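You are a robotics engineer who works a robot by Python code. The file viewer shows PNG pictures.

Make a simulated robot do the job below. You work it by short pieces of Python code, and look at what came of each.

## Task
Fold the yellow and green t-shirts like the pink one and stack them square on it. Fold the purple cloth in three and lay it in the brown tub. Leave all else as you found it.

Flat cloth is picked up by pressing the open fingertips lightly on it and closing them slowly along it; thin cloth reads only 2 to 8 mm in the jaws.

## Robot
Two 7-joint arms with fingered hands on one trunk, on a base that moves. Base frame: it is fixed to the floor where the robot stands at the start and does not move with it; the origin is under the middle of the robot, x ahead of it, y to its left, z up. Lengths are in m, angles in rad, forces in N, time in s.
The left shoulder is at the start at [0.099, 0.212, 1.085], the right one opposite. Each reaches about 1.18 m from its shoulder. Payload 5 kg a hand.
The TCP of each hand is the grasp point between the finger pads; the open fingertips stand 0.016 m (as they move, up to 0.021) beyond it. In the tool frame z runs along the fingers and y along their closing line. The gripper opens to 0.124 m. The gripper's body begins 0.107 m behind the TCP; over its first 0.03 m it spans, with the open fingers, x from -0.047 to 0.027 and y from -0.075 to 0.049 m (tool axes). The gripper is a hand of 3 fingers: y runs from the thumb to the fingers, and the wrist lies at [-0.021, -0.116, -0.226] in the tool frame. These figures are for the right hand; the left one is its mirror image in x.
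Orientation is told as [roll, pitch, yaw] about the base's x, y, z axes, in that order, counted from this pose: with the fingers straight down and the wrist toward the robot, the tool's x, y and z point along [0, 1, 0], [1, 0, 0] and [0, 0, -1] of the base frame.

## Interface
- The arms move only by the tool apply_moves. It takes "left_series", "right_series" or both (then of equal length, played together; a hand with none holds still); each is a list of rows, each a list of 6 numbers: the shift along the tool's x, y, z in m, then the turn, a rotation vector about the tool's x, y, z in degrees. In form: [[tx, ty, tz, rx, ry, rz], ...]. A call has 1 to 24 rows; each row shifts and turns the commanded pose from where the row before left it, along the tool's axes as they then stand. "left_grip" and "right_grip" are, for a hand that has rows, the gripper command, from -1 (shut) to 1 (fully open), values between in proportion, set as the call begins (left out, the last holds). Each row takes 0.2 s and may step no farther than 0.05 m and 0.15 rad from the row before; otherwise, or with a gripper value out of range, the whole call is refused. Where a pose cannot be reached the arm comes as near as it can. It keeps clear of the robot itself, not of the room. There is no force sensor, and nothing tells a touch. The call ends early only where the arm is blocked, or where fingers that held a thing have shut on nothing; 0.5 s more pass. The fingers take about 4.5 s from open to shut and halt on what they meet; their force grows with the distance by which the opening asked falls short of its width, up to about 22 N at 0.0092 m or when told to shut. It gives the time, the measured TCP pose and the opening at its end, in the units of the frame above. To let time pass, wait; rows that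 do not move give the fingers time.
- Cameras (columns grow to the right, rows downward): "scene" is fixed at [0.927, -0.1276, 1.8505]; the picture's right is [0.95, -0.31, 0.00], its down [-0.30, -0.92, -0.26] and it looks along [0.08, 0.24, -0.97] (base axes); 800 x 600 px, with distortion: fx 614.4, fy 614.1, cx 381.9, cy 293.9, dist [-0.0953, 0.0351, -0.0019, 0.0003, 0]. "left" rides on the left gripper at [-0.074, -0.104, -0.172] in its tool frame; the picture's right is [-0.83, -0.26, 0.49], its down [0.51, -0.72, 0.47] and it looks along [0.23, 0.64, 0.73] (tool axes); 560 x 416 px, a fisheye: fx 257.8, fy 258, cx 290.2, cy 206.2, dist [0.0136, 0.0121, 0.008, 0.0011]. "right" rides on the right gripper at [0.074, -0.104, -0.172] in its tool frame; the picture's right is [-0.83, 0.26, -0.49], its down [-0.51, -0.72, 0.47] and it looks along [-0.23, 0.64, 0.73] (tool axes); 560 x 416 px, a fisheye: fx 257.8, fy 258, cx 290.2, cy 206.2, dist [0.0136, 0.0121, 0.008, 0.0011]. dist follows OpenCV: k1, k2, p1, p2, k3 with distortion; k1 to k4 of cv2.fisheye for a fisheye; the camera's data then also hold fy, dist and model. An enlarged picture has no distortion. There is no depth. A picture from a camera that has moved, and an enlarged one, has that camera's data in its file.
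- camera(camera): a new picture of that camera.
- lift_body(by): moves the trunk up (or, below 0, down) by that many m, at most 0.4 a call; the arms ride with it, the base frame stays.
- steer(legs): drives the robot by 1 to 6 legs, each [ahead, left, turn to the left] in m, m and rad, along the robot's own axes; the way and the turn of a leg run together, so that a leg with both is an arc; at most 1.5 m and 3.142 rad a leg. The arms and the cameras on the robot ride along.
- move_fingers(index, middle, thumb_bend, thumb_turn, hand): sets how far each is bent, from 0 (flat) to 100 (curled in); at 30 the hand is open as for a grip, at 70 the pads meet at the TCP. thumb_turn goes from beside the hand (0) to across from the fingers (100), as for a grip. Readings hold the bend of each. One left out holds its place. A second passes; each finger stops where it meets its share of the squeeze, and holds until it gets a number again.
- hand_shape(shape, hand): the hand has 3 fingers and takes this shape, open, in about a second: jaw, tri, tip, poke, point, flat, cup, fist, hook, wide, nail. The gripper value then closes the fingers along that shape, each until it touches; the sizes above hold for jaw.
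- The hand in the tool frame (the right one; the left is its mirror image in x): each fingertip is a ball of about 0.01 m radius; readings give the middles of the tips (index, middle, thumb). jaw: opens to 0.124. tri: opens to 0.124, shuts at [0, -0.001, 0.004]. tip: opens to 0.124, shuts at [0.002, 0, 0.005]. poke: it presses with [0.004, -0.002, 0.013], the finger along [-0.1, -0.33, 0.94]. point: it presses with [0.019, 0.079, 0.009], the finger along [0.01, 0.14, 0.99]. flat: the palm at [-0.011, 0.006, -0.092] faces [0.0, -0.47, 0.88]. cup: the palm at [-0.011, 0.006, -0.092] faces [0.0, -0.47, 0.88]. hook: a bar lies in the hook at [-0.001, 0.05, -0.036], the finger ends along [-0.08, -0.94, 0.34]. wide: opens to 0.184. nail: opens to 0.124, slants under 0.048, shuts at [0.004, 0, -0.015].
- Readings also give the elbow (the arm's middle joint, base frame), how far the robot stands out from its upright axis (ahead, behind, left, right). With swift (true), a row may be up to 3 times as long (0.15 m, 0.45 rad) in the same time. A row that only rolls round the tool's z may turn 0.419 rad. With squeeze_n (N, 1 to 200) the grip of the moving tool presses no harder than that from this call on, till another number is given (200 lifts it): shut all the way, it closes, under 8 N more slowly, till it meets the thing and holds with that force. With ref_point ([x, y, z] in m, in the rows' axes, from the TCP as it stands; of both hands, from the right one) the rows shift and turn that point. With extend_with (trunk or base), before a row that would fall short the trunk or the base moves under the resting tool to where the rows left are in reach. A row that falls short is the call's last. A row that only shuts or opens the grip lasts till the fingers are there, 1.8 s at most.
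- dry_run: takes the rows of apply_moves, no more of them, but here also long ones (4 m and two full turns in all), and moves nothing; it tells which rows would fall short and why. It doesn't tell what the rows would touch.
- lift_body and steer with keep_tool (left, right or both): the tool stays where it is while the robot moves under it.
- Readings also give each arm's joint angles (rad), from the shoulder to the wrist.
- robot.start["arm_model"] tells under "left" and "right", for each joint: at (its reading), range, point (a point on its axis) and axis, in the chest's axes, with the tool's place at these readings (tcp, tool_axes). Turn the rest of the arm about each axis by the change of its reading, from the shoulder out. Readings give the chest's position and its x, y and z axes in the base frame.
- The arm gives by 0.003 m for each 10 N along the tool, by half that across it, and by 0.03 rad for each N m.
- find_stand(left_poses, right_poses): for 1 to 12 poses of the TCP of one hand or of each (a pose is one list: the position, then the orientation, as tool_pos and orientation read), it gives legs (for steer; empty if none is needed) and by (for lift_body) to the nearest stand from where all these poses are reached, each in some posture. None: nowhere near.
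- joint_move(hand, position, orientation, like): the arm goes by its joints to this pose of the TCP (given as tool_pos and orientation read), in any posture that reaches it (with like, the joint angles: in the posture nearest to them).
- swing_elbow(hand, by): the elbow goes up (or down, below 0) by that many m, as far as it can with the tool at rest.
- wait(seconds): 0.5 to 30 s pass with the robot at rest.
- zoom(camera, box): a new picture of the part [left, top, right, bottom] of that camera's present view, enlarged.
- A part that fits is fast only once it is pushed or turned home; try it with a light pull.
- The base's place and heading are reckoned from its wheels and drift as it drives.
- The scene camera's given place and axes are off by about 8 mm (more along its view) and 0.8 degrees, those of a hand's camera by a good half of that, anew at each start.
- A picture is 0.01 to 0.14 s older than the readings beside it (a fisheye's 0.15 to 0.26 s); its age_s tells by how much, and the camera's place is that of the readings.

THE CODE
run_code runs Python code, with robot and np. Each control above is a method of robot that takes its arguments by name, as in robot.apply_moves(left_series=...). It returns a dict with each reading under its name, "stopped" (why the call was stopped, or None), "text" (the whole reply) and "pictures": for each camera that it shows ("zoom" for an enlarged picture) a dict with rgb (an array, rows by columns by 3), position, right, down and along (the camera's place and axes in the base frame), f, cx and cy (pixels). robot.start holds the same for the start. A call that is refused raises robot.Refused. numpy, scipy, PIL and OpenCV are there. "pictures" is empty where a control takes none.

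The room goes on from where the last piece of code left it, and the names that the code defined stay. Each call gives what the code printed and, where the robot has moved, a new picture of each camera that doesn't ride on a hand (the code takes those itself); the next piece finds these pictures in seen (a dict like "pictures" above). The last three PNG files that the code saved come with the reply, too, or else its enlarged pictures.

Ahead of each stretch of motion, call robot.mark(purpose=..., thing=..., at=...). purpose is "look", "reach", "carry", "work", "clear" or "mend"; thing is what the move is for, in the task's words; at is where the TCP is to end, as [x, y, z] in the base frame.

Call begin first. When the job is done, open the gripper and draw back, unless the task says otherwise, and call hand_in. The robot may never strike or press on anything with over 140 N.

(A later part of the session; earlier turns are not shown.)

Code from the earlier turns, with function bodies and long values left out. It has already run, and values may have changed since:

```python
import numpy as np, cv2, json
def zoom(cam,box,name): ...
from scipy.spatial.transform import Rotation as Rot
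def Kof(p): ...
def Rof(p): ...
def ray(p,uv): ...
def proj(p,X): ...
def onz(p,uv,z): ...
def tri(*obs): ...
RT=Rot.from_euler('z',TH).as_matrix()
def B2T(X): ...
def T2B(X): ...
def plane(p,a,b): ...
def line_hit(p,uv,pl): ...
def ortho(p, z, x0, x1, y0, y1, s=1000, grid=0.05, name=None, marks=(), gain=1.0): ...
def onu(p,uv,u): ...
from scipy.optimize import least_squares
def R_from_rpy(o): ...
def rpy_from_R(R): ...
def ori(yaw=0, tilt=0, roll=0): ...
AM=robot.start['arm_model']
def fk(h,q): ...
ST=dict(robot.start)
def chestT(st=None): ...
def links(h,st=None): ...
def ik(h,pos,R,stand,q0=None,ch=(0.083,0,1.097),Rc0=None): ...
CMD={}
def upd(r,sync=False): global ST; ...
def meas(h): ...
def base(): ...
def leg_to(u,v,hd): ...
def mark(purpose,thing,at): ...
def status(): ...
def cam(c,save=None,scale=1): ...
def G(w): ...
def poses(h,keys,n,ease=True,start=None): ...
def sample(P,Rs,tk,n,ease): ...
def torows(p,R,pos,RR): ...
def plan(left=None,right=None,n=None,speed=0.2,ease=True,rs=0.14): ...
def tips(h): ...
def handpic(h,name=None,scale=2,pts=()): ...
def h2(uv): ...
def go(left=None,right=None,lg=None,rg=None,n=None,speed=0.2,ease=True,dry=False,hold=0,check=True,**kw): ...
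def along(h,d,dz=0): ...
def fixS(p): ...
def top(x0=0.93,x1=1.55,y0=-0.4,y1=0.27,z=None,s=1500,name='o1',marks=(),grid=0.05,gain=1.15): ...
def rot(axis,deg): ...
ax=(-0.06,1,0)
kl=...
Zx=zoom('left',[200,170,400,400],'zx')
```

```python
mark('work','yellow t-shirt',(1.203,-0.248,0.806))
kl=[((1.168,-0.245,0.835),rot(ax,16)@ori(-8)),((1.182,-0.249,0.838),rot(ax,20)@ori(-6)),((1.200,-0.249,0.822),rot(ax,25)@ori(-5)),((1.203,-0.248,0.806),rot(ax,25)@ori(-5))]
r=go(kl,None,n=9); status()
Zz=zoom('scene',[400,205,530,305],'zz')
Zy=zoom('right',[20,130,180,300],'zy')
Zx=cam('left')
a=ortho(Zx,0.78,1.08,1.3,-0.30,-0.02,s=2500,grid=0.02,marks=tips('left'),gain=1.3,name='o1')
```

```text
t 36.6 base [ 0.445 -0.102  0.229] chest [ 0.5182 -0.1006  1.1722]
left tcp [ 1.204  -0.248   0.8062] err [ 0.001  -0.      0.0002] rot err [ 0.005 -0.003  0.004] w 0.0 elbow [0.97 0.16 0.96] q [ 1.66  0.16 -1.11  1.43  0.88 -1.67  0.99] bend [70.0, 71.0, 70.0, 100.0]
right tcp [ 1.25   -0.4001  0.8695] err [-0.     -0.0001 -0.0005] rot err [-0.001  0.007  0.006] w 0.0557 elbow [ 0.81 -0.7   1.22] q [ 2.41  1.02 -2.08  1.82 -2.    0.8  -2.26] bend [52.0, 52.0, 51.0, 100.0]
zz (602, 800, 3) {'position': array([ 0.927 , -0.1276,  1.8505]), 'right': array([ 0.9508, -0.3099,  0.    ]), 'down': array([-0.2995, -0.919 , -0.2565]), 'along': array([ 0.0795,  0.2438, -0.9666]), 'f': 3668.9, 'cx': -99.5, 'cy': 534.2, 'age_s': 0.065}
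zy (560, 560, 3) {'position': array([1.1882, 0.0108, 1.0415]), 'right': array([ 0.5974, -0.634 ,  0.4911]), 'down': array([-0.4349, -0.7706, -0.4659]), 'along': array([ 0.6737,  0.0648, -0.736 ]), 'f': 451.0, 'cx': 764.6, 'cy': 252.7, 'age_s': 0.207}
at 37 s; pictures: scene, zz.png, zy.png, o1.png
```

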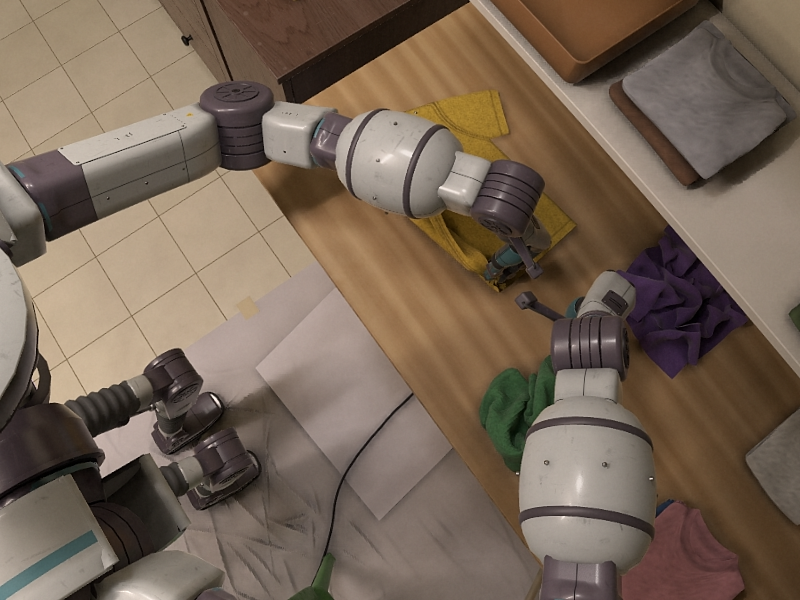

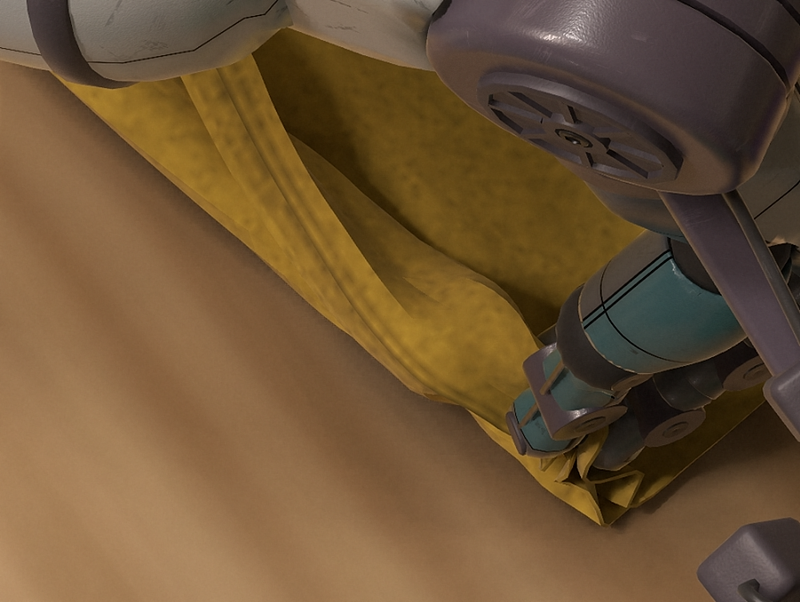

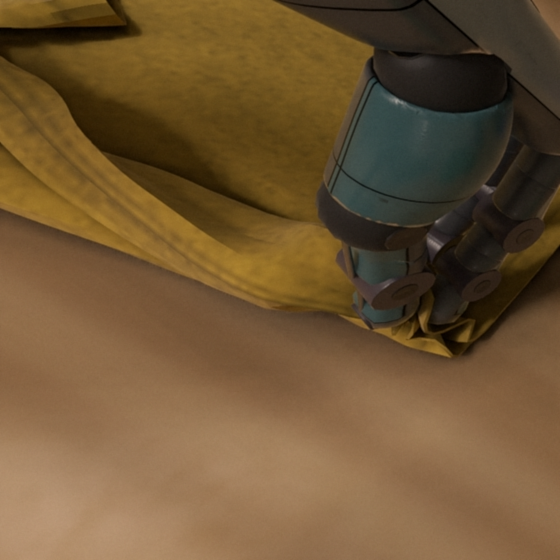

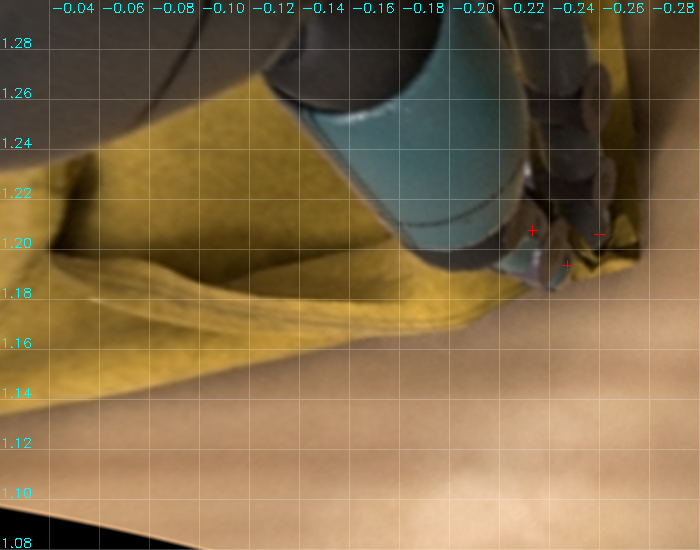

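```python
mark('clear','yellow t-shirt',(1.29,-0.20,0.85))
kl=[((1.212,-0.246,0.803),rot(ax,14)@ori(-5)),((1.24,-0.243,0.799),rot(ax,3)@ori(-5)),((1.275,-0.240,0.799),ori(-5)),((1.29,-0.22,0.83),ori(-5)),((1.28,-0.05,0.86),ori(-10)),((1.30,0.04,0.85),ori(-10))]
r=go(kl[:3],None,lg=G(0.05),n=11)
r=go(kl[3:],None,speed=0.2); status()
top(marks=[meas('left')[0]]);
Zy=zoom('right',[0,60,240,300],'zy')
```

```text
t 41.7 base [ 0.445 -0.101  0.229] chest [ 0.518  -0.101   1.1725]
left tcp [1.3001 0.0391 0.851 ] err [ 0.0001 -0.0009  0.001 ] rot err [ 0.002 -0.     0.003] w 0.0506 elbow [0.89 0.39 1.  ] q [ 1.65  0.69 -1.07  1.7   0.8  -1.29  0.72] bend [54.0, 54.0, 54.0, 100.0]
right tcp [ 1.2499 -0.4005  0.8694] err [-0.0001 -0.0005 -0.0006] rot err [-0.001  0.007  0.006] w 0.0557 elbow [ 0.81 -0.7   1.22] q [ 2.41  1.02 -2.08  1.82 -2.    0.8  -2.26] bend [52.0, 52.0, 51.0, 100.0]
zy (560, 560, 3) {'position': array([1.1882, 0.0103, 1.0414]), 'right': array([ 0.5974, -0.6343,  0.4908]), 'down': array([-0.4352, -0.7704, -0.4661]), 'along': array([ 0.6736,  0.0649, -0.7361]), 'f': 130.5, 'cx': 279.8, 'cy': 279.8, 'age_s': 0.193}
at 42 s; pictures: scene, o1.png, zy.png
```

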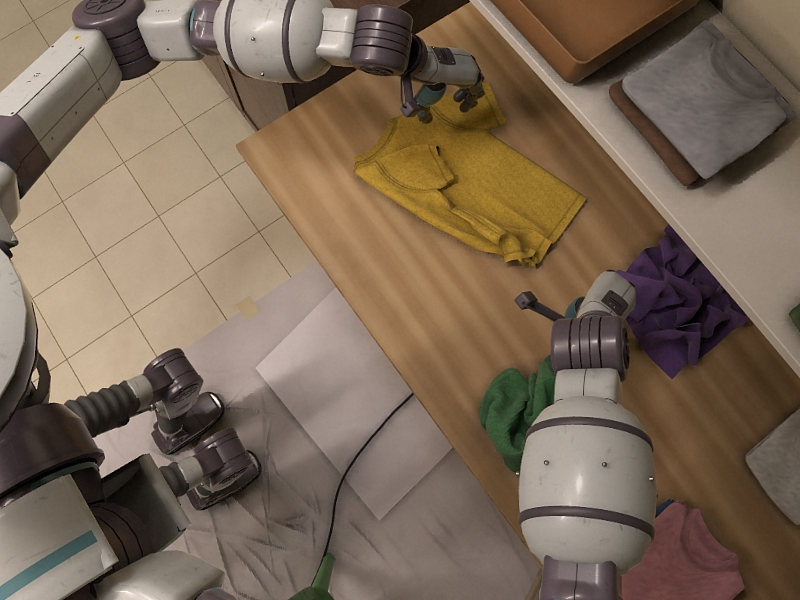

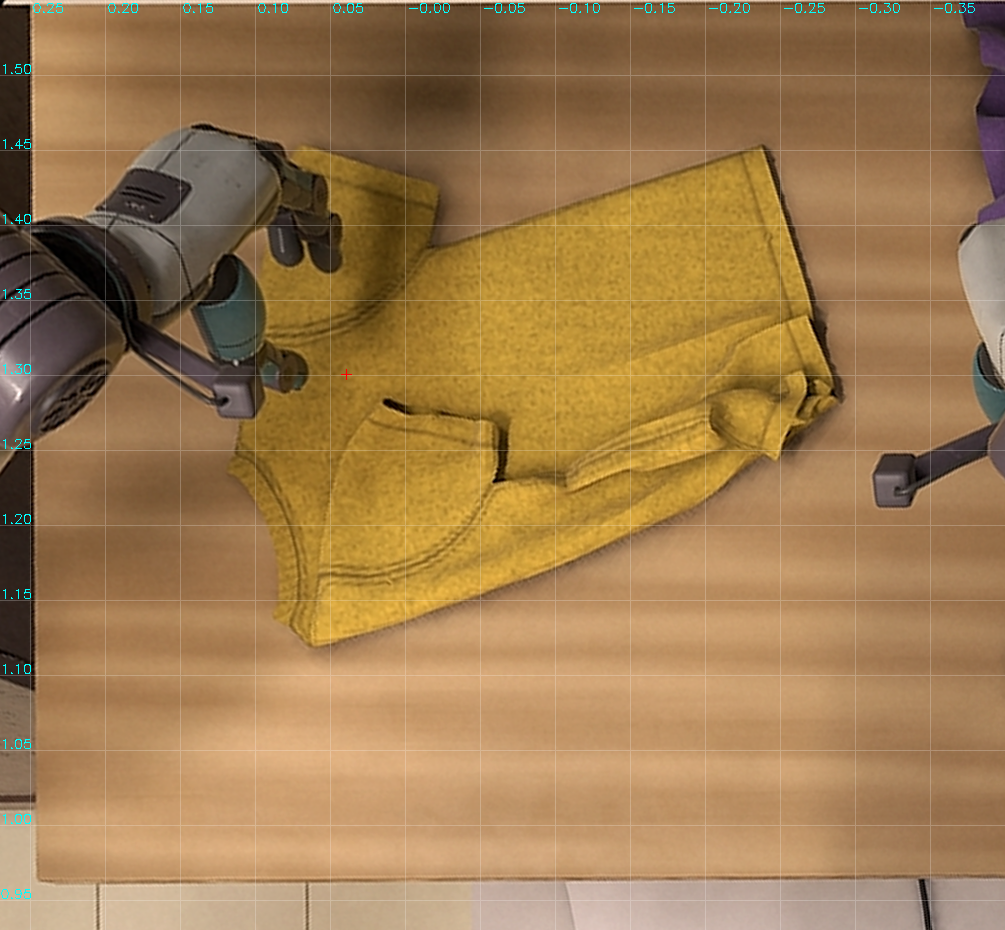

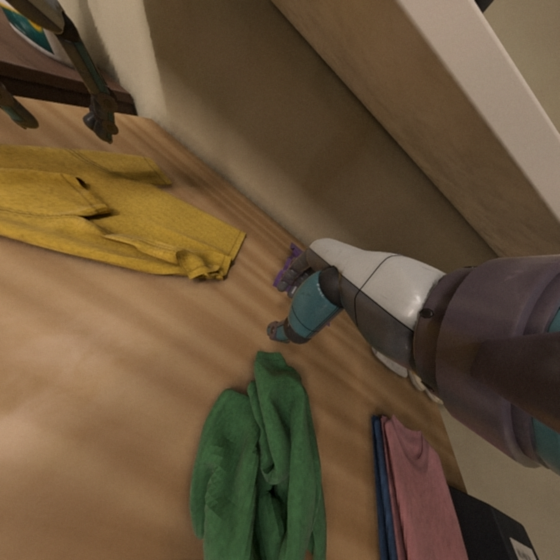

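```python
Zz=zoom('scene',[440,180,590,290],'zz')
Zy=zoom('right',[110,130,240,240],'zy')
Zx=zoom('left',[380,100,560,330],'zx')
```

```text
zz (602, 800, 3) {'position': array([ 0.927 , -0.1276,  1.8505]), 'right': array([ 0.9508, -0.3099,  0.    ]), 'down': array([-0.2995, -0.919 , -0.2565]), 'along': array([ 0.0795,  0.2438, -0.9666]), 'f': 3219.2, 'cx': -304.6, 'cy': 612.6, 'age_s': 0.085}
zy (560, 560, 3) {'position': array([1.1882, 0.0103, 1.0414]), 'right': array([ 0.5974, -0.6343,  0.4908]), 'down': array([-0.4352, -0.7704, -0.4661]), 'along': array([ 0.6736,  0.0649, -0.7361]), 'f': 850.0, 'cx': 727.8, 'cy': 367.0, 'age_s': 0.193}
zx (560, 560, 3) {'position': array([1.1372, 0.3372, 1.0233]), 'right': array([-0.1533, -0.8561, -0.4936]), 'down': array([-0.7806,  0.4112, -0.4707]), 'along': array([ 0.6059,  0.3131, -0.7313]), 'f': 376.3, 'cx': -121.4, 'cy': 254.5, 'age_s': 0.219}
at 42 s; pictures: zz.png, zy.png, zx.png
```

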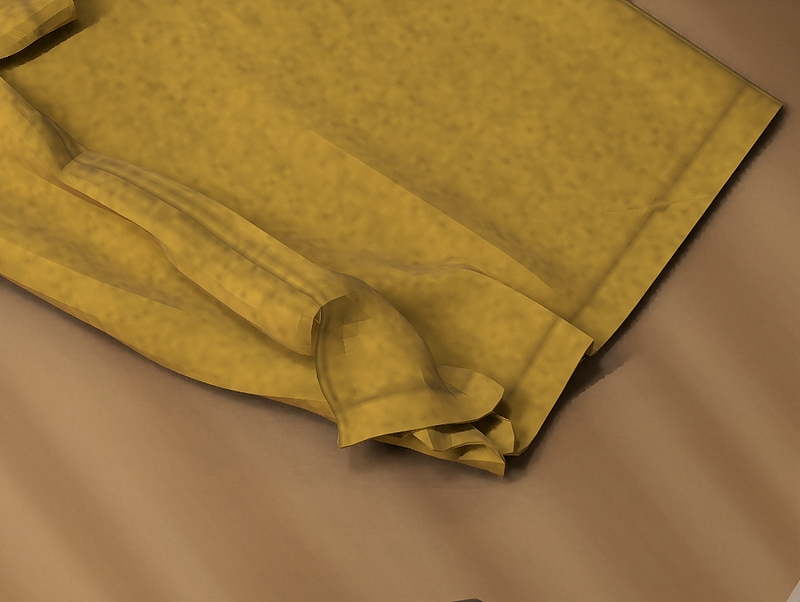

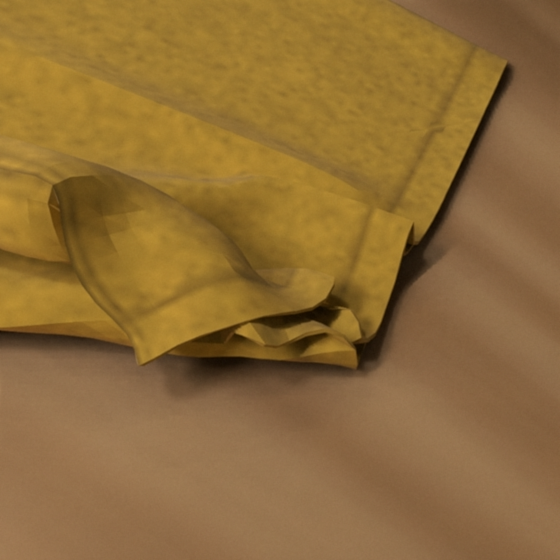

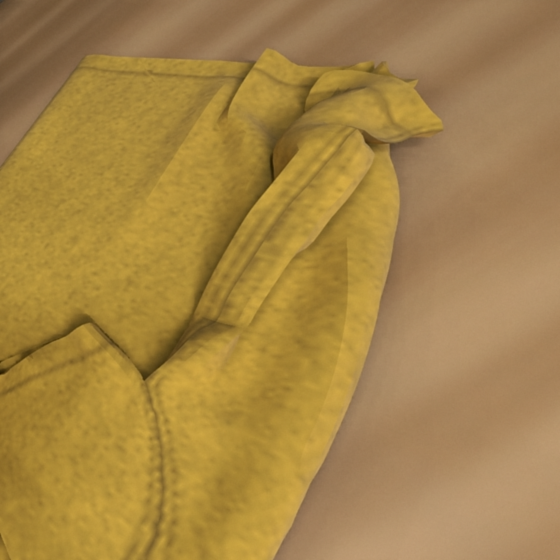

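```python
def T3(*obs):
    X,e=tri(*obs); return B2T(X),e
Zzs=fixS(Zz)
print('tip',T3((Zzs,(341,446)),(Zy,(138,363)),(Zx,(442,129))))
print('far hem',T3((Zzs,(781,104)),(Zy,(507,62)),(Zx,(86,55))))
print('pleat',T3((Zzs,(593,338)),(Zy,(413,223)),(Zx,(268,49))))
print('fold end',T3((Zzs,(503,474)),(Zy,(357,367))))
print('curl',T3((Zzs,(503,392)),(Zy,(333,283))))
print('seam kink',T3((Zzs,(318,314)),(Zy,(51,205)),(Zx,(352,128))))
```

```text
tip (array([ 1.2378, -0.246 ,  0.7808]), [0.0043, 0.0039, 0.0007])
far hem (array([ 1.4553, -0.2335,  0.7649]), [0.0043, 0.0041, 0.0011])
pleat (array([ 1.3346, -0.2663,  0.7815]), [0.004, 0.0033, 0.0015])
fold end (array([ 1.2838, -0.2858,  0.7663]), [0.0034, 0.0034])
curl (array([ 1.2963, -0.2638,  0.7814]), [0.0038, 0.0038])
seam kink (array([ 1.2521, -0.208 ,  0.8063]), [0.0037, 0.0056, 0.0025])
at 42 s; pictures: none, as the robot has not moved
```

```python
Rg=ori(5,38)
mark('mend','yellow t-shirt',(1.255,-0.232,0.808))
kr=[((1.215,-0.31,0.865),ori(6,22)),((1.215,-0.236,0.825),Rg)]
r=go(None,kr,rg=G(0.042),speed=0.18); status(); print(tips('right'))
Rr_=handpic('right')
Zx=zoom('left',[440,140,560,290],'zx')
Zy=zoom('right',[200,160,360,320],'zy')
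```

```text
N 7 ['right hand would fall short: row 5, 6, 7 (row 5: joint 5 at its end (1 is at the shoulder); short by 0.027 m and 0.087 rad; another posture of the arm reaches the last pose; with extend_with the robot looks for a place from which the rows are in reach)']
Traceback (most recent call last):
  File "code40", line 5, in <module>
    r=go(None,kr,rg=G(0.042),speed=0.18); status(); print(tips('right'))
  File "code18", line 11, in go
    raise RuntimeError('not in reach; nothing moved')
RuntimeError: not in reach; nothing moved
at 42 s; pictures: scene
```

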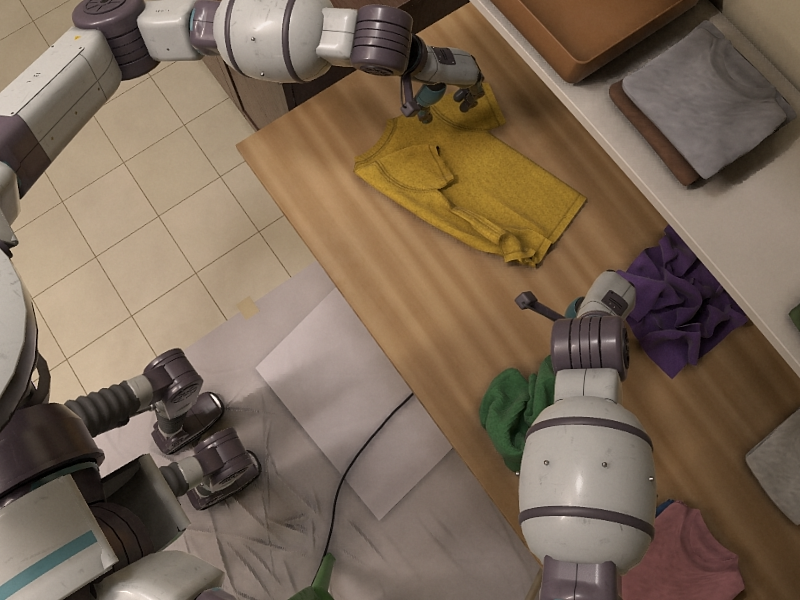

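```python
def ik_now(h,pos,R,q0,w=0.02):
    c,Rc=chestT(); q0=np.array(q0,float); rg=np.array(AM[h]['range'])
    def f(q):
        p,Rt,P=fk(h,q); return np.r_[(c+Rc@p-pos)*10,Rot.from_matrix((Rc@Rt)@R.T).as_rotvec()*2,(q-q0)*w]
    s=least_squares(f,np.clip(q0,rg[:,0]+.03,rg[:,1]-.03),bounds=(rg[:,0]+.02,rg[:,1]-.02))
    p,Rt,P=fk(h,s.x); return s.x,np.linalg.norm(s.fun[:6]),c+P@Rc.T
def simjm(h,q1,n=11):
    c,Rc=chestT(); q0=np.array(ST[h+'_joint angles']); sx=1 if h=='right' else -1
    for s in np.linspace(0,1,n):
        p,R,P=fk(h,q0+s*(q1-q0)); p=c+Rc@p; R=Rc@R; P=c+P@Rc.T
        print('%.1f'%s,'tcp',p.round(2),'cam',(p+R@[0.074*sx,-0.104,-0.172]).round(2),'wrist',P[5].round(2),'elbow',P[3].round(2))
for q0 in ([1.6,0.8,-1.2,2.1,0.5,-1.0,0.8],[1.9,0.9,-1.6,2.1,0.5,-0.6,0.8]):
    q,e,P=ik_now('right',np.array([1.20,-0.25,0.86]),ori(5,35),q0); print(q.round(2),e,P[3].round(2)); simjm('right',q)
```

```text
[ 1.31  0.93 -1.06  2.21 -0.07 -1.11  1.27] 0.00031639437886630037 [ 0.76 -0.68  0.94]
0.0 tcp [ 1.25 -0.4   0.87] cam [ 1.14 -0.34  1.04] wrist [ 1.14 -0.44  1.1 ] elbow [ 0.81 -0.7   1.22]
0.1 tcp [ 1.23 -0.28  0.88] cam [ 1.15 -0.3   1.07] wrist [ 1.13 -0.41  1.07] elbow [ 0.82 -0.7   1.19]
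0.2 tcp [ 1.21 -0.19  0.92] cam [ 1.16 -0.29  1.1 ] wrist [ 1.12 -0.38  1.06] elbow [ 0.82 -0.7   1.17]
0.3 tcp [ 1.21 -0.14  0.97] cam [ 1.18 -0.31  1.1 ] wrist [ 1.1  -0.36  1.04] elbow [ 0.83 -0.69  1.14]
0.4 tcp [ 1.22 -0.12  1.02] cam [ 1.19 -0.33  1.07] wrist [ 1.08 -0.34  1.02] elbow [ 0.83 -0.69  1.11]
0.5 tcp [ 1.24 -0.14  1.04] cam [ 1.18 -0.34  1.01] wrist [ 1.07 -0.32  1.01] elbow [ 0.82 -0.69  1.08]
0.6 tcp [ 1.26 -0.17  1.04] cam [ 1.14 -0.32  0.95] wrist [ 1.05 -0.31  1.  ] elbow [ 0.82 -0.68  1.05]
0.7 tcp [ 1.26 -0.2   1.01] cam [ 1.1  -0.29  0.91] wrist [ 1.03 -0.3   0.99] elbow [ 0.81 -0.68  1.02]
0.8 tcp [ 1.26 -0.22  0.96] cam [ 1.05 -0.25  0.9 ] wrist [ 1.01 -0.29  0.99] elbow [ 0.8  -0.68  0.99]
0.9 tcp [ 1.23 -0.24  0.91] cam [ 1.02 -0.21  0.91] wrist [ 1.   -0.29  0.98] elbow [ 0.78 -0.68  0.97]
1.0 tcp [ 1.2  -0.25  0.86] cam [ 1.01 -0.19  0.94] wrist [ 0.98 -0.29  0.98] elbow [ 0.76 -0.68  0.94]
[ 1.61  0.99 -1.42  2.21 -0.08 -1.13  1.49] 0.0003966109864334264 [ 0.79 -0.69  1.02]
0.0 tcp [ 1.25 -0.4   0.87] cam [ 1.14 -0.34  1.04] wrist [ 1.14 -0.44  1.1 ] elbow [ 0.81 -0.7   1.22]
0.1 tcp [ 1.23 -0.29  0.88] cam [ 1.15 -0.31  1.08] wrist [ 1.13 -0.42  1.08] elbow [ 0.81 -0.7   1.2 ]
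0.2 tcp [ 1.21 -0.21  0.92] cam [ 1.16 -0.31  1.1 ] wrist [ 1.11 -0.39  1.06] elbow [ 0.82 -0.7   1.18]
0.3 tcp [ 1.21 -0.16  0.97] cam [ 1.18 -0.33  1.1 ] wrist [ 1.1  -0.38  1.04] elbow [ 0.82 -0.7   1.16]
0.4 tcp [ 1.23 -0.15  1.01] cam [ 1.19 -0.35  1.06] wrist [ 1.08 -0.36  1.03] elbow [ 0.82 -0.7   1.14]
0.5 tcp [ 1.25 -0.16  1.03] cam [ 1.18 -0.36  1.  ] wrist [ 1.07 -0.34  1.02] elbow [ 0.82 -0.7   1.12]
0.6 tcp [ 1.26 -0.18  1.02] cam [ 1.14 -0.35  0.94] wrist [ 1.05 -0.33  1.01] elbow [ 0.82 -0.69  1.1 ]
0.7 tcp [ 1.26 -0.21  0.99] cam [ 1.09 -0.31  0.9 ] wrist [ 1.03 -0.32  1.  ] elbow [ 0.81 -0.69  1.08]
0.8 tcp [ 1.25 -0.23  0.95] cam [ 1.05 -0.26  0.9 ] wrist [ 1.01 -0.31  0.99] elbow [ 0.81 -0.69  1.06]
0.9 tcp [ 1.23 -0.24  0.9 ] cam [ 1.02 -0.22  0.91] wrist [ 1.   -0.3   0.98] elbow [ 0.8  -0.69  1.04]
1.0 tcp [ 1.2  -0.25  0.86] cam [ 1.01 -0.19  0.94] wrist [ 0.98 -0.29  0.98] elbow [ 0.79 -0.69  1.02]
at 42 s; pictures: none, as the robot has not moved
```

```python
def jm(h,pos,R,like=None):
    a=dict(hand=h,position=[float(x) for x in T2B(pos)],orientation=[float(x) for x in rpy_from_R(RT@R)])
    if like is not None: a['like']=[float(x) for x in like]
    r=upd(robot.joint_move(**a)); CMD[h]=meas(h); return r
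tp=np.array([1.17,-0.28,0.86]); q,e,P=ik_now('right',tp,ori(5,35),[1.31,0.93,-1.06,2.21,-0.07,-1.11,1.27])
mark('mend','yellow t-shirt',(1.255,-0.232,0.808))
r=jm('right',tp,ori(5,35),q); status()
r=go(None,[((1.215,-0.236,0.825),Rg)],rg=G(0.042),speed=0.12); status(); print(tips('right'))
Rr_=handpic('right')
Zx=zoom('left',[440,140,560,290],'zx')
Zy=zoom('right',[200,160,360,320],'zy')
```

```text
t 47.2 base [ 0.445 -0.101  0.229] chest [ 0.518  -0.1007  1.1727]
left tcp [1.3003 0.0396 0.8509] err [ 0.0003 -0.0004  0.0009] rot err [ 0.002 -0.     0.003] w 0.0506 elbow [0.89 0.39 1.  ] q [ 1.66  0.69 -1.08  1.7   0.8  -1.28  0.73] bend [54.0, 54.0, 54.0, 100.0]
right tcp [ 1.17   -0.2797  0.86  ] err [0. 0. 0.] rot err [0. 0. 0.] w 0.0559 elbow [ 0.72 -0.7   0.96] q [ 1.24  1.02 -1.02  2.28 -0.09 -1.08  1.3 ] bend [52.0, 52.0, 51.0, 100.0]
t 48.4 base [ 0.445 -0.101  0.229] chest [ 0.5178 -0.1008  1.1731]
left tcp [1.3001 0.0394 0.8511] err [ 0.0001 -0.0006  0.0011] rot err [ 0.002 -0.002  0.003] w 0.0506 elbow [0.89 0.39 1.  ] q [ 1.66  0.69 -1.08  1.7   0.8  -1.28  0.73] bend [54.0, 54.0, 54.0, 100.0]
right tcp [ 1.2147 -0.2364  0.825 ] err [-0.0003 -0.0004  0.    ] rot err [ 0.001  0.007 -0.001] w 0.0392 elbow [ 0.76 -0.66  0.91] q [ 1.24  0.87 -1.06  2.13 -0.21 -1.06  1.31] bend [58.0, 58.0, 58.0, 100.0]
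[[ 1.2386 -0.2264  0.8391]
 [ 1.2423 -0.2503  0.8387]
 [ 1.1961 -0.2374  0.8065]]
zx (560, 560, 3) {'position': array([1.137 , 0.3372, 1.0233]), 'right': array([-0.1526, -0.8558, -0.4944]), 'down': array([-0.7805,  0.4112, -0.4708]), 'along': array([ 0.6061,  0.314 , -0.7307]), 'f': 550.0, 'cx': -358.6, 'cy': 247.8, 'age_s': 0.217}
zy (560, 560, 3) {'position': array([1.0293, 0.1322, 0.8968]), 'right': array([ 0.2267, -0.8048,  0.5486]), 'down': array([-0.0726, -0.5757, -0.8145]), 'along': array([ 0.9713,  0.1448, -0.1889]), 'f': 817.0, 'cx': 317.9, 'cy': 156.3, 'age_s': 0.191}
at 48 s; pictures: scene, right.png, zx.png, zy.png
```

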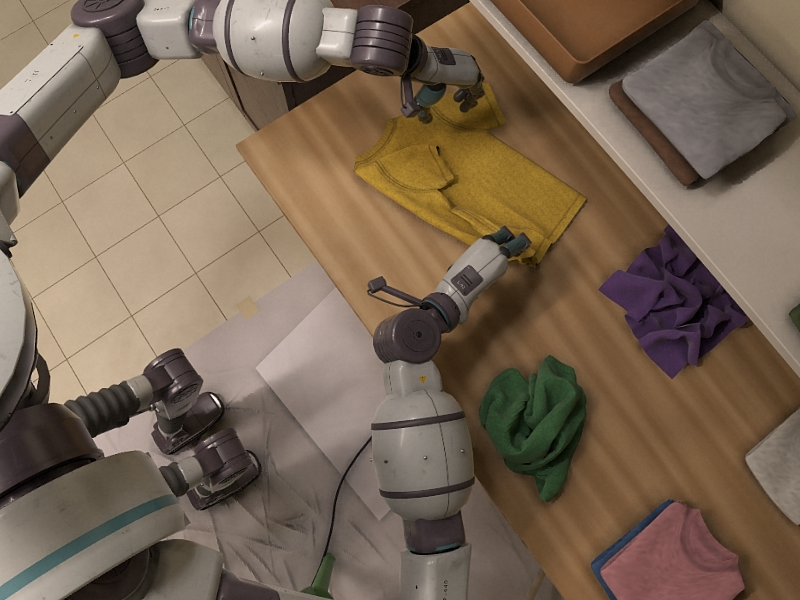

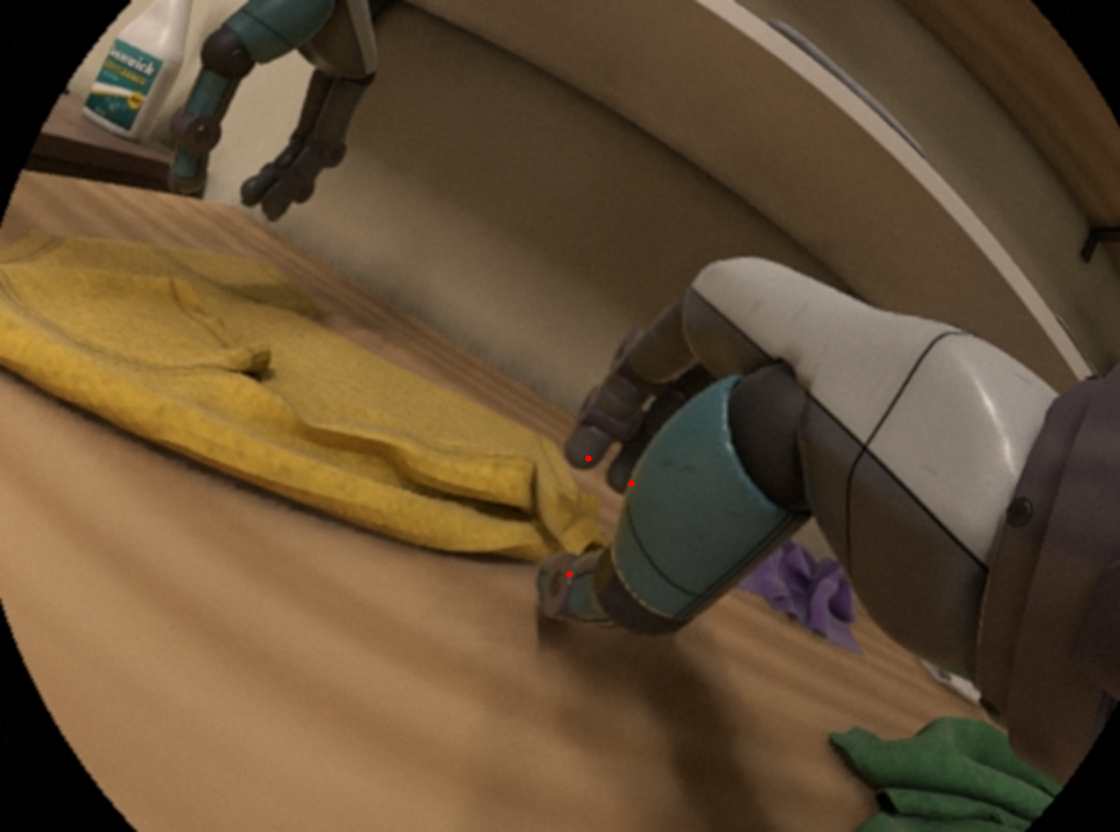

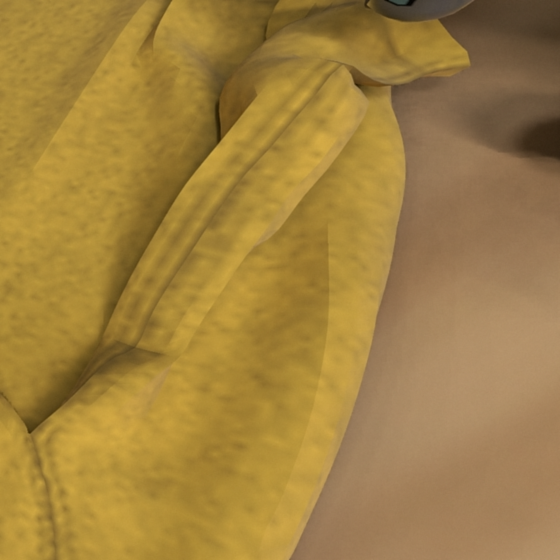

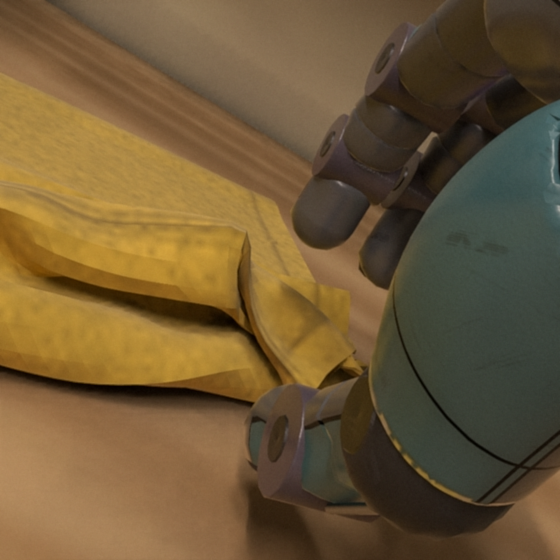

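```python
print('kink',T3((Zx,(350,67)),(Zy,(246,232))))
print('mid',T3((Zx,(385,83)),(Zy,(255,325))))
print('near tip',T3((Zx,(422,76)),(Zy,(285,372))))
print('tip',T3((Zx,(469,66)),(Zzs,(341,446))), proj(Zy,T2B([[1.238,-0.246,0.781],[1.238,-0.246,0.787]])))
print('table contact of fold', B2T(onz(Zy,[(100,385),(250,402)],0.77)))
```

```text
kink (array([ 1.2489, -0.2049,  0.8182]), [0.0055, 0.0055])
mid (array([ 1.2449, -0.2222,  0.7966]), [0.0053, 0.0053])
near tip (array([ 1.2422, -0.2366,  0.7891]), [0.0061, 0.0061])
tip (array([ 1.2397, -0.2485,  0.7776]), [0.0022, 0.0022]) [[276.545  420.2513]
 [287.545  404.8754]]
table contact of fold [[ 1.2269 -0.1957  0.77  ]
 [ 1.2603 -0.2421  0.77  ]]
at 48 s; pictures: none, as the robot has not moved
```

```python
Rg=ori(-25,40)
kr=[((1.228,-0.218,0.810),ori(-20,40)),((1.242,-0.226,0.807),Rg),((1.257,-0.235,0.807),Rg)]
r=go(None,kr,speed=0.08); status(); print(tips('right'))
Zy=zoom('right',[220,190,350,320],'zy')
r=go(None,[((1.257,-0.235,0.806),Rg)],rg=-1,n=1,hold=7); status(); print(ST['right_fingertips'])
Zz=zoom('right',[220,190,350,320],'zz')
Zx=zoom('left',[440,100,560,220],'zx')
```

```text
t 50.1 base [ 0.445 -0.102  0.229] chest [ 0.517  -0.1009  1.1722]
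left tcp [1.2997 0.0396 0.8518] err [-0.0003 -0.0004  0.0018] rot err [ 0.002 -0.002  0.003] w 0.0506 elbow [0.89 0.39 1.  ] q [ 1.66  0.69 -1.08  1.7   0.8  -1.28  0.73] bend [54.0, 54.0, 54.0, 100.0]
right tcp [ 1.256  -0.2346  0.8109] err [-0.001   0.0004  0.0039] rot err [ 0.009  0.006 -0.005] w 0.0396 elbow [ 0.82 -0.53  0.84] q [ 1.24  0.55 -1.04  1.93 -0.47 -1.6   1.36] bend [56.0, 56.0, 58.0, 100.0]
[[ 1.2847 -0.2389  0.8269]
 [ 1.2736 -0.26    0.8269]
 [ 1.239  -0.2253  0.7904]]
zy (560, 560, 3) {'position': array([1.0921, 0.2473, 0.8771]), 'right': array([-0.2259, -0.8094,  0.5422]), 'down': array([-0.3254, -0.4619, -0.8251]), 'along': array([ 0.9182, -0.3627, -0.159 ]), 'f': 1018.0, 'cx': 303.1, 'cy': 66.9, 'age_s': 0.187}
t 53.7 base [ 0.445 -0.101  0.229] chest [ 0.5179 -0.1007  1.1721]
left tcp [1.3004 0.0398 0.8509] err [ 0.0004 -0.0002  0.0009] rot err [ 0.002 -0.     0.003] w 0.0506 elbow [0.89 0.39 1.  ] q [ 1.66  0.69 -1.08  1.7   0.81 -1.28  0.73] bend [54.0, 54.0, 54.0, 100.0]
right tcp [ 1.2565 -0.2358  0.8057] err [-0.0005 -0.0008 -0.0003] rot err [ 0.002  0.005 -0.005] w 0.0 elbow [ 0.82 -0.53  0.84] q [ 1.24  0.55 -1.04  1.93 -0.48 -1.59  1.37] bend [69.0, 72.0, 70.0, 100.0]
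[[0.0099, 0.0046, 0.006], [-0.0147, -0.0008, 0.0045], [0.0007, -0.0128, 0.0041]]
zz (560, 560, 3) {'position': array([1.0929, 0.2466, 0.8709]), 'right': array([-0.2277, -0.8062,  0.5462]), 'down': array([-0.323 , -0.4666, -0.8233]), 'along': array([ 0.9186, -0.3639, -0.1542]), 'f': 1018.0, 'cx': 303.1, 'cy': 66.9, 'age_s': 0.177}
zx (560, 560, 3) {'position': array([1.1371, 0.3374, 1.0233]), 'right': array([-0.1525, -0.8559, -0.4943]), 'down': array([-0.7806,  0.411 , -0.4708]), 'along': array([ 0.606 ,  0.314 , -0.7308]), 'f': 524.4, 'cx': -342.1, 'cy': 435.8, 'age_s': 0.203}
at 54 s; pictures: scene, zy.png, zz.png, zx.png
```

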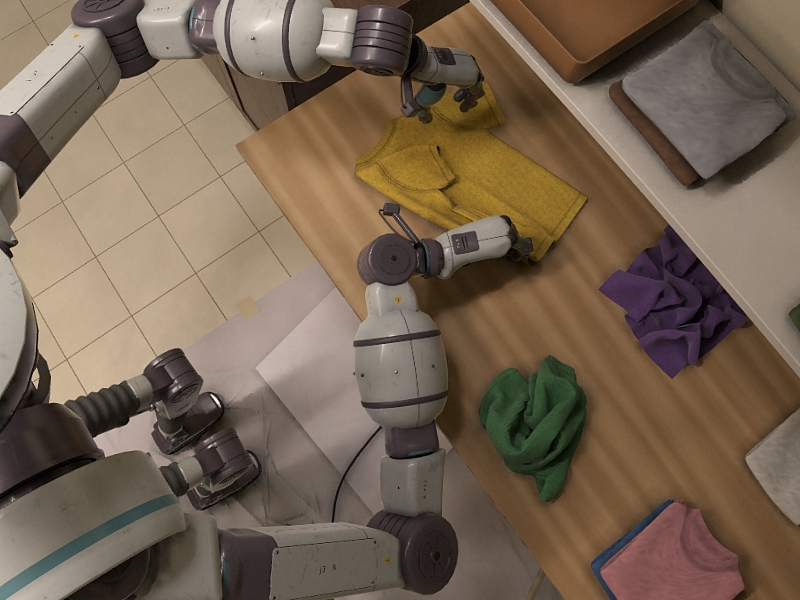

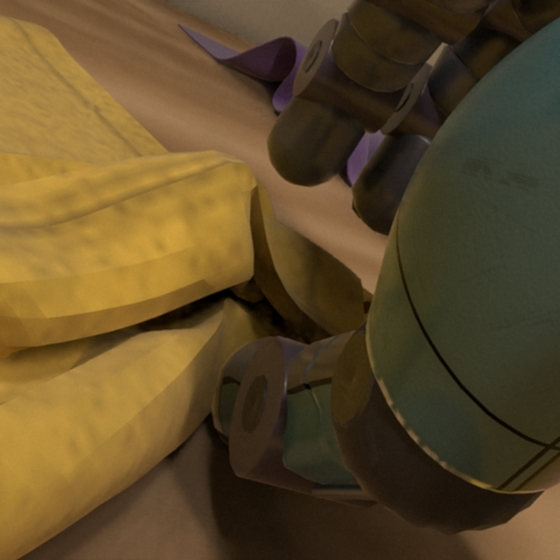

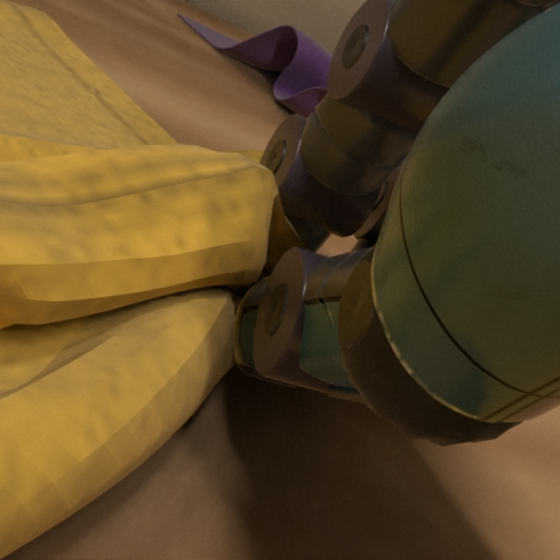

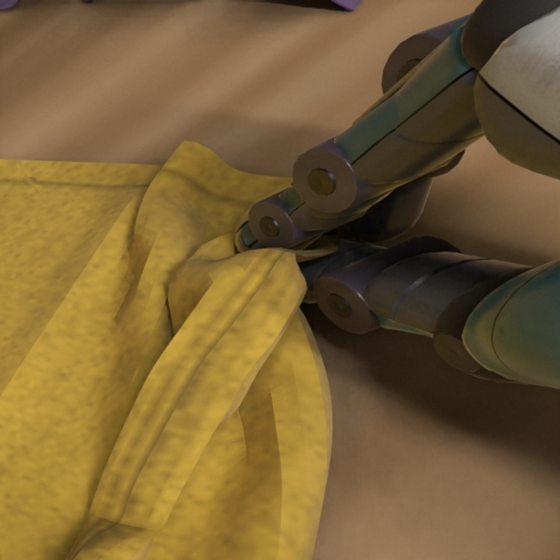

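```python
mark('mend','yellow t-shirt',(1.165,-0.30,0.85))
kr=[((1.245,-0.245,0.84),ori(-15,38)),((1.205,-0.28,0.865),ori(0,36)),((1.165,-0.30,0.85),ori(10,36))]
r=go(None,kr,speed=0.1); status()
top(marks=[meas('right')[0]]);
Zy=handpic('right')
Zx=zoom('left',[380,90,560,300],'zx')
```

```text
t 55.7 base [ 0.445 -0.101  0.229] chest [ 0.5176 -0.1008  1.173 ]
left tcp [1.3001 0.0396 0.8511] err [ 0.0001 -0.0004  0.0011] rot err [ 0.002 -0.002  0.003] w 0.0506 elbow [0.89 0.39 1.  ] q [ 1.66  0.69 -1.08  1.7   0.8  -1.28  0.73] bend [54.0, 54.0, 54.0, 100.0]
right tcp [ 1.1645 -0.3004  0.8501] err [-0.0005 -0.0004  0.0001] rot err [ 0.002  0.002 -0.006] w 0.0 elbow [ 0.69 -0.72  0.97] q [ 1.16  1.09 -0.96  2.26 -0.09 -0.91  1.29] bend [69.0, 72.0, 70.0, 100.0]
zx (560, 560, 3) {'position': array([1.1371, 0.3374, 1.0233]), 'right': array([-0.1525, -0.8559, -0.4943]), 'down': array([-0.7806,  0.411 , -0.4708]), 'along': array([ 0.606 ,  0.314 , -0.7308]), 'f': 404.4, 'cx': -146.9, 'cy': 313.1, 'age_s': 0.206}
at 56 s; pictures: scene, o1.png, right.png, zx.png
```

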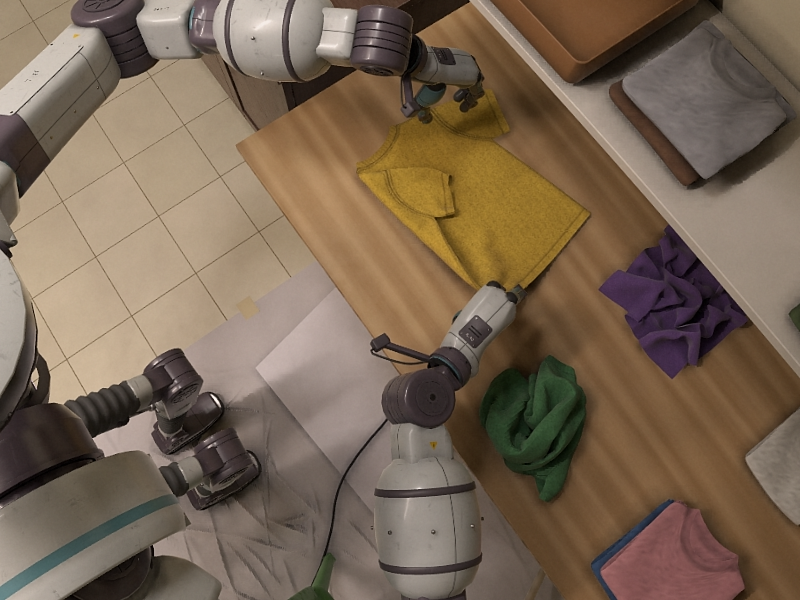

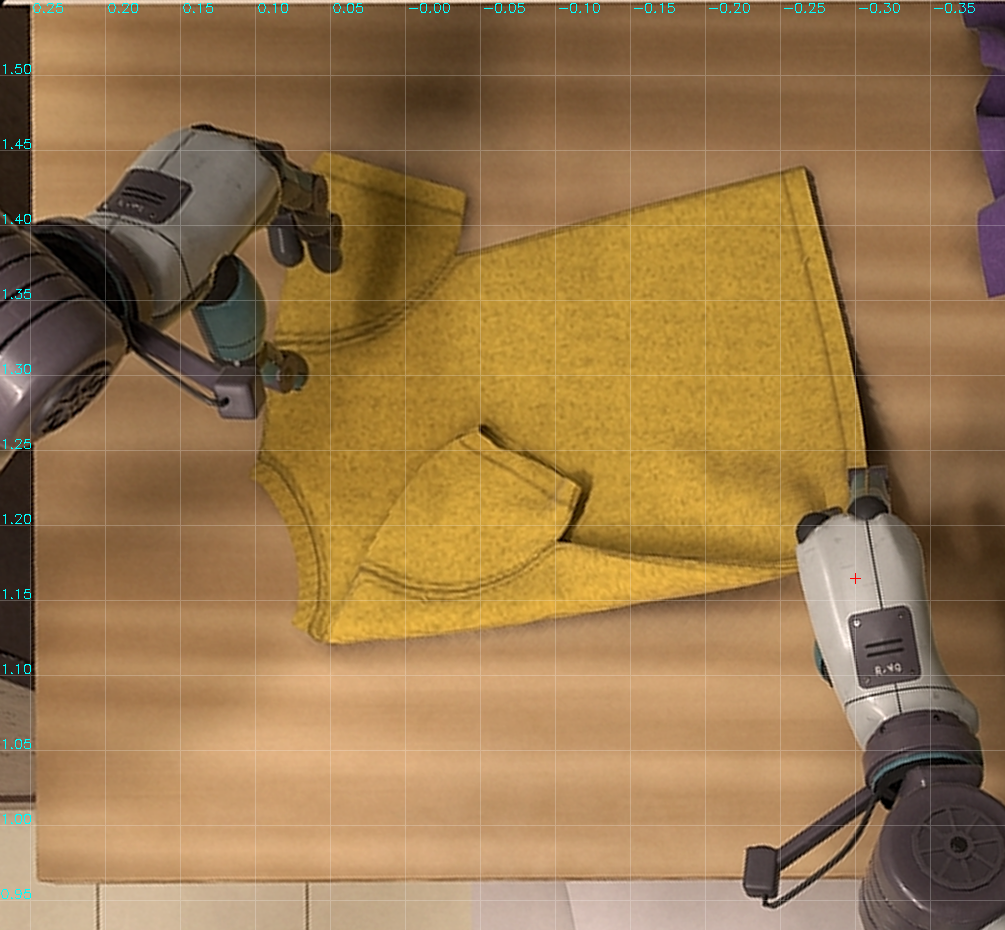

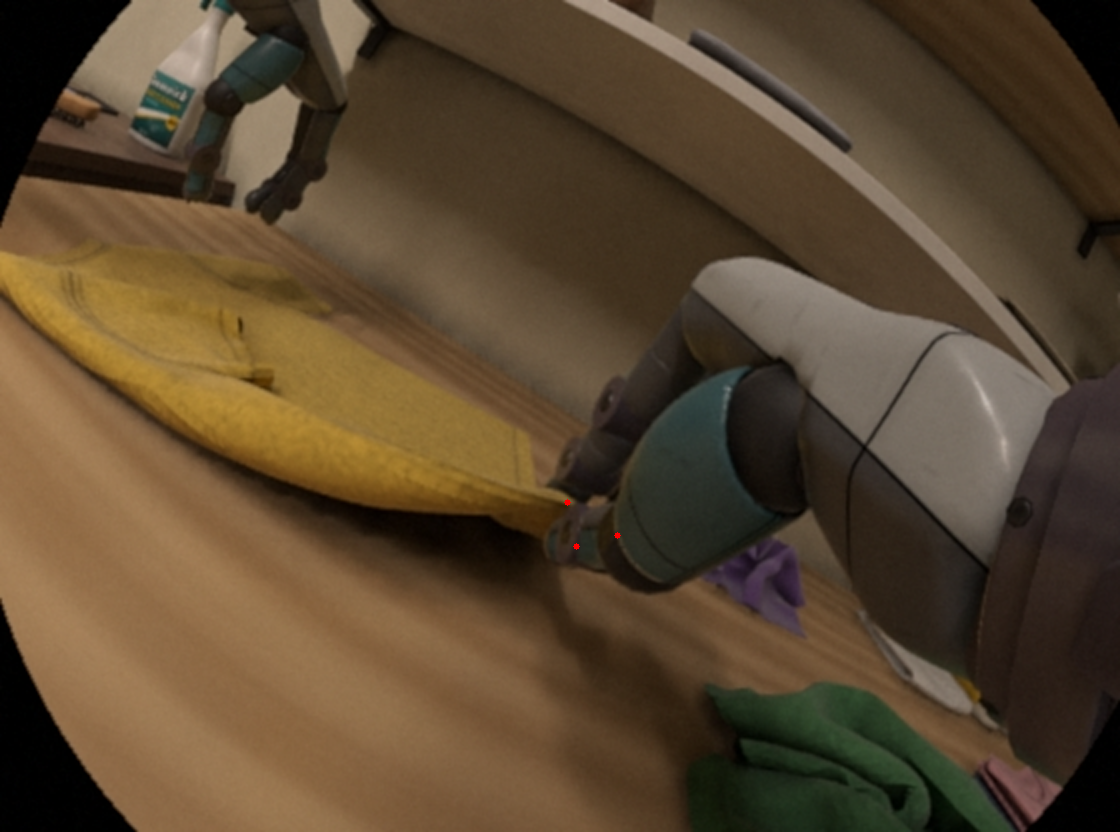

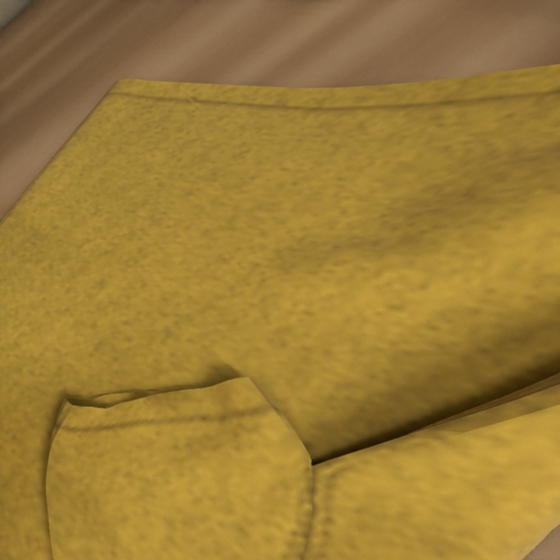

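```python
mark('work','yellow t-shirt',(1.245,-0.293,0.805))
kr=[((1.178,-0.303,0.830),ori(12,28)),((1.200,-0.302,0.830),ori(14,8)),((1.226,-0.297,0.822),ori(14,-14)),((1.245,-0.293,0.805),ori(14,-32))]
r=go(None,kr,speed=0.1); status()
top(marks=[meas('right')[0]]);
Zy=handpic('right')
Zx=zoom('left',[380,70,560,280],'zx')
```

```text
t 58.9 base [ 0.445 -0.101  0.229] chest [ 0.5177 -0.1006  1.1729]
left tcp [1.3003 0.0396 0.8512] err [ 0.0003 -0.0004  0.0012] rot err [ 0.002 -0.002  0.003] w 0.0506 elbow [0.89 0.39 1.  ] q [ 1.66  0.69 -1.08  1.7   0.8  -1.28  0.73] bend [54.0, 54.0, 54.0, 100.0]
right tcp [ 1.2449 -0.2937  0.8047] err [-0.0001 -0.0007 -0.0003] rot err [ 0.003  0.005 -0.004] w 0.0 elbow [ 0.92 -0.57  1.03] q [ 1.76  0.64 -1.19  1.42  1.22 -1.59  0.47] bend [69.0, 72.0, 70.0, 100.0]
zx (560, 560, 3) {'position': array([1.1371, 0.3374, 1.0232]), 'right': array([-0.1525, -0.8559, -0.4943]), 'down': array([-0.7807,  0.411 , -0.4708]), 'along': array([ 0.606 ,  0.314 , -0.7309]), 'f': 386.9, 'cx': -141.1, 'cy': 369.2, 'age_s': 0.224}
at 60 s; pictures: scene, o1.png, right.png, zx.png
```

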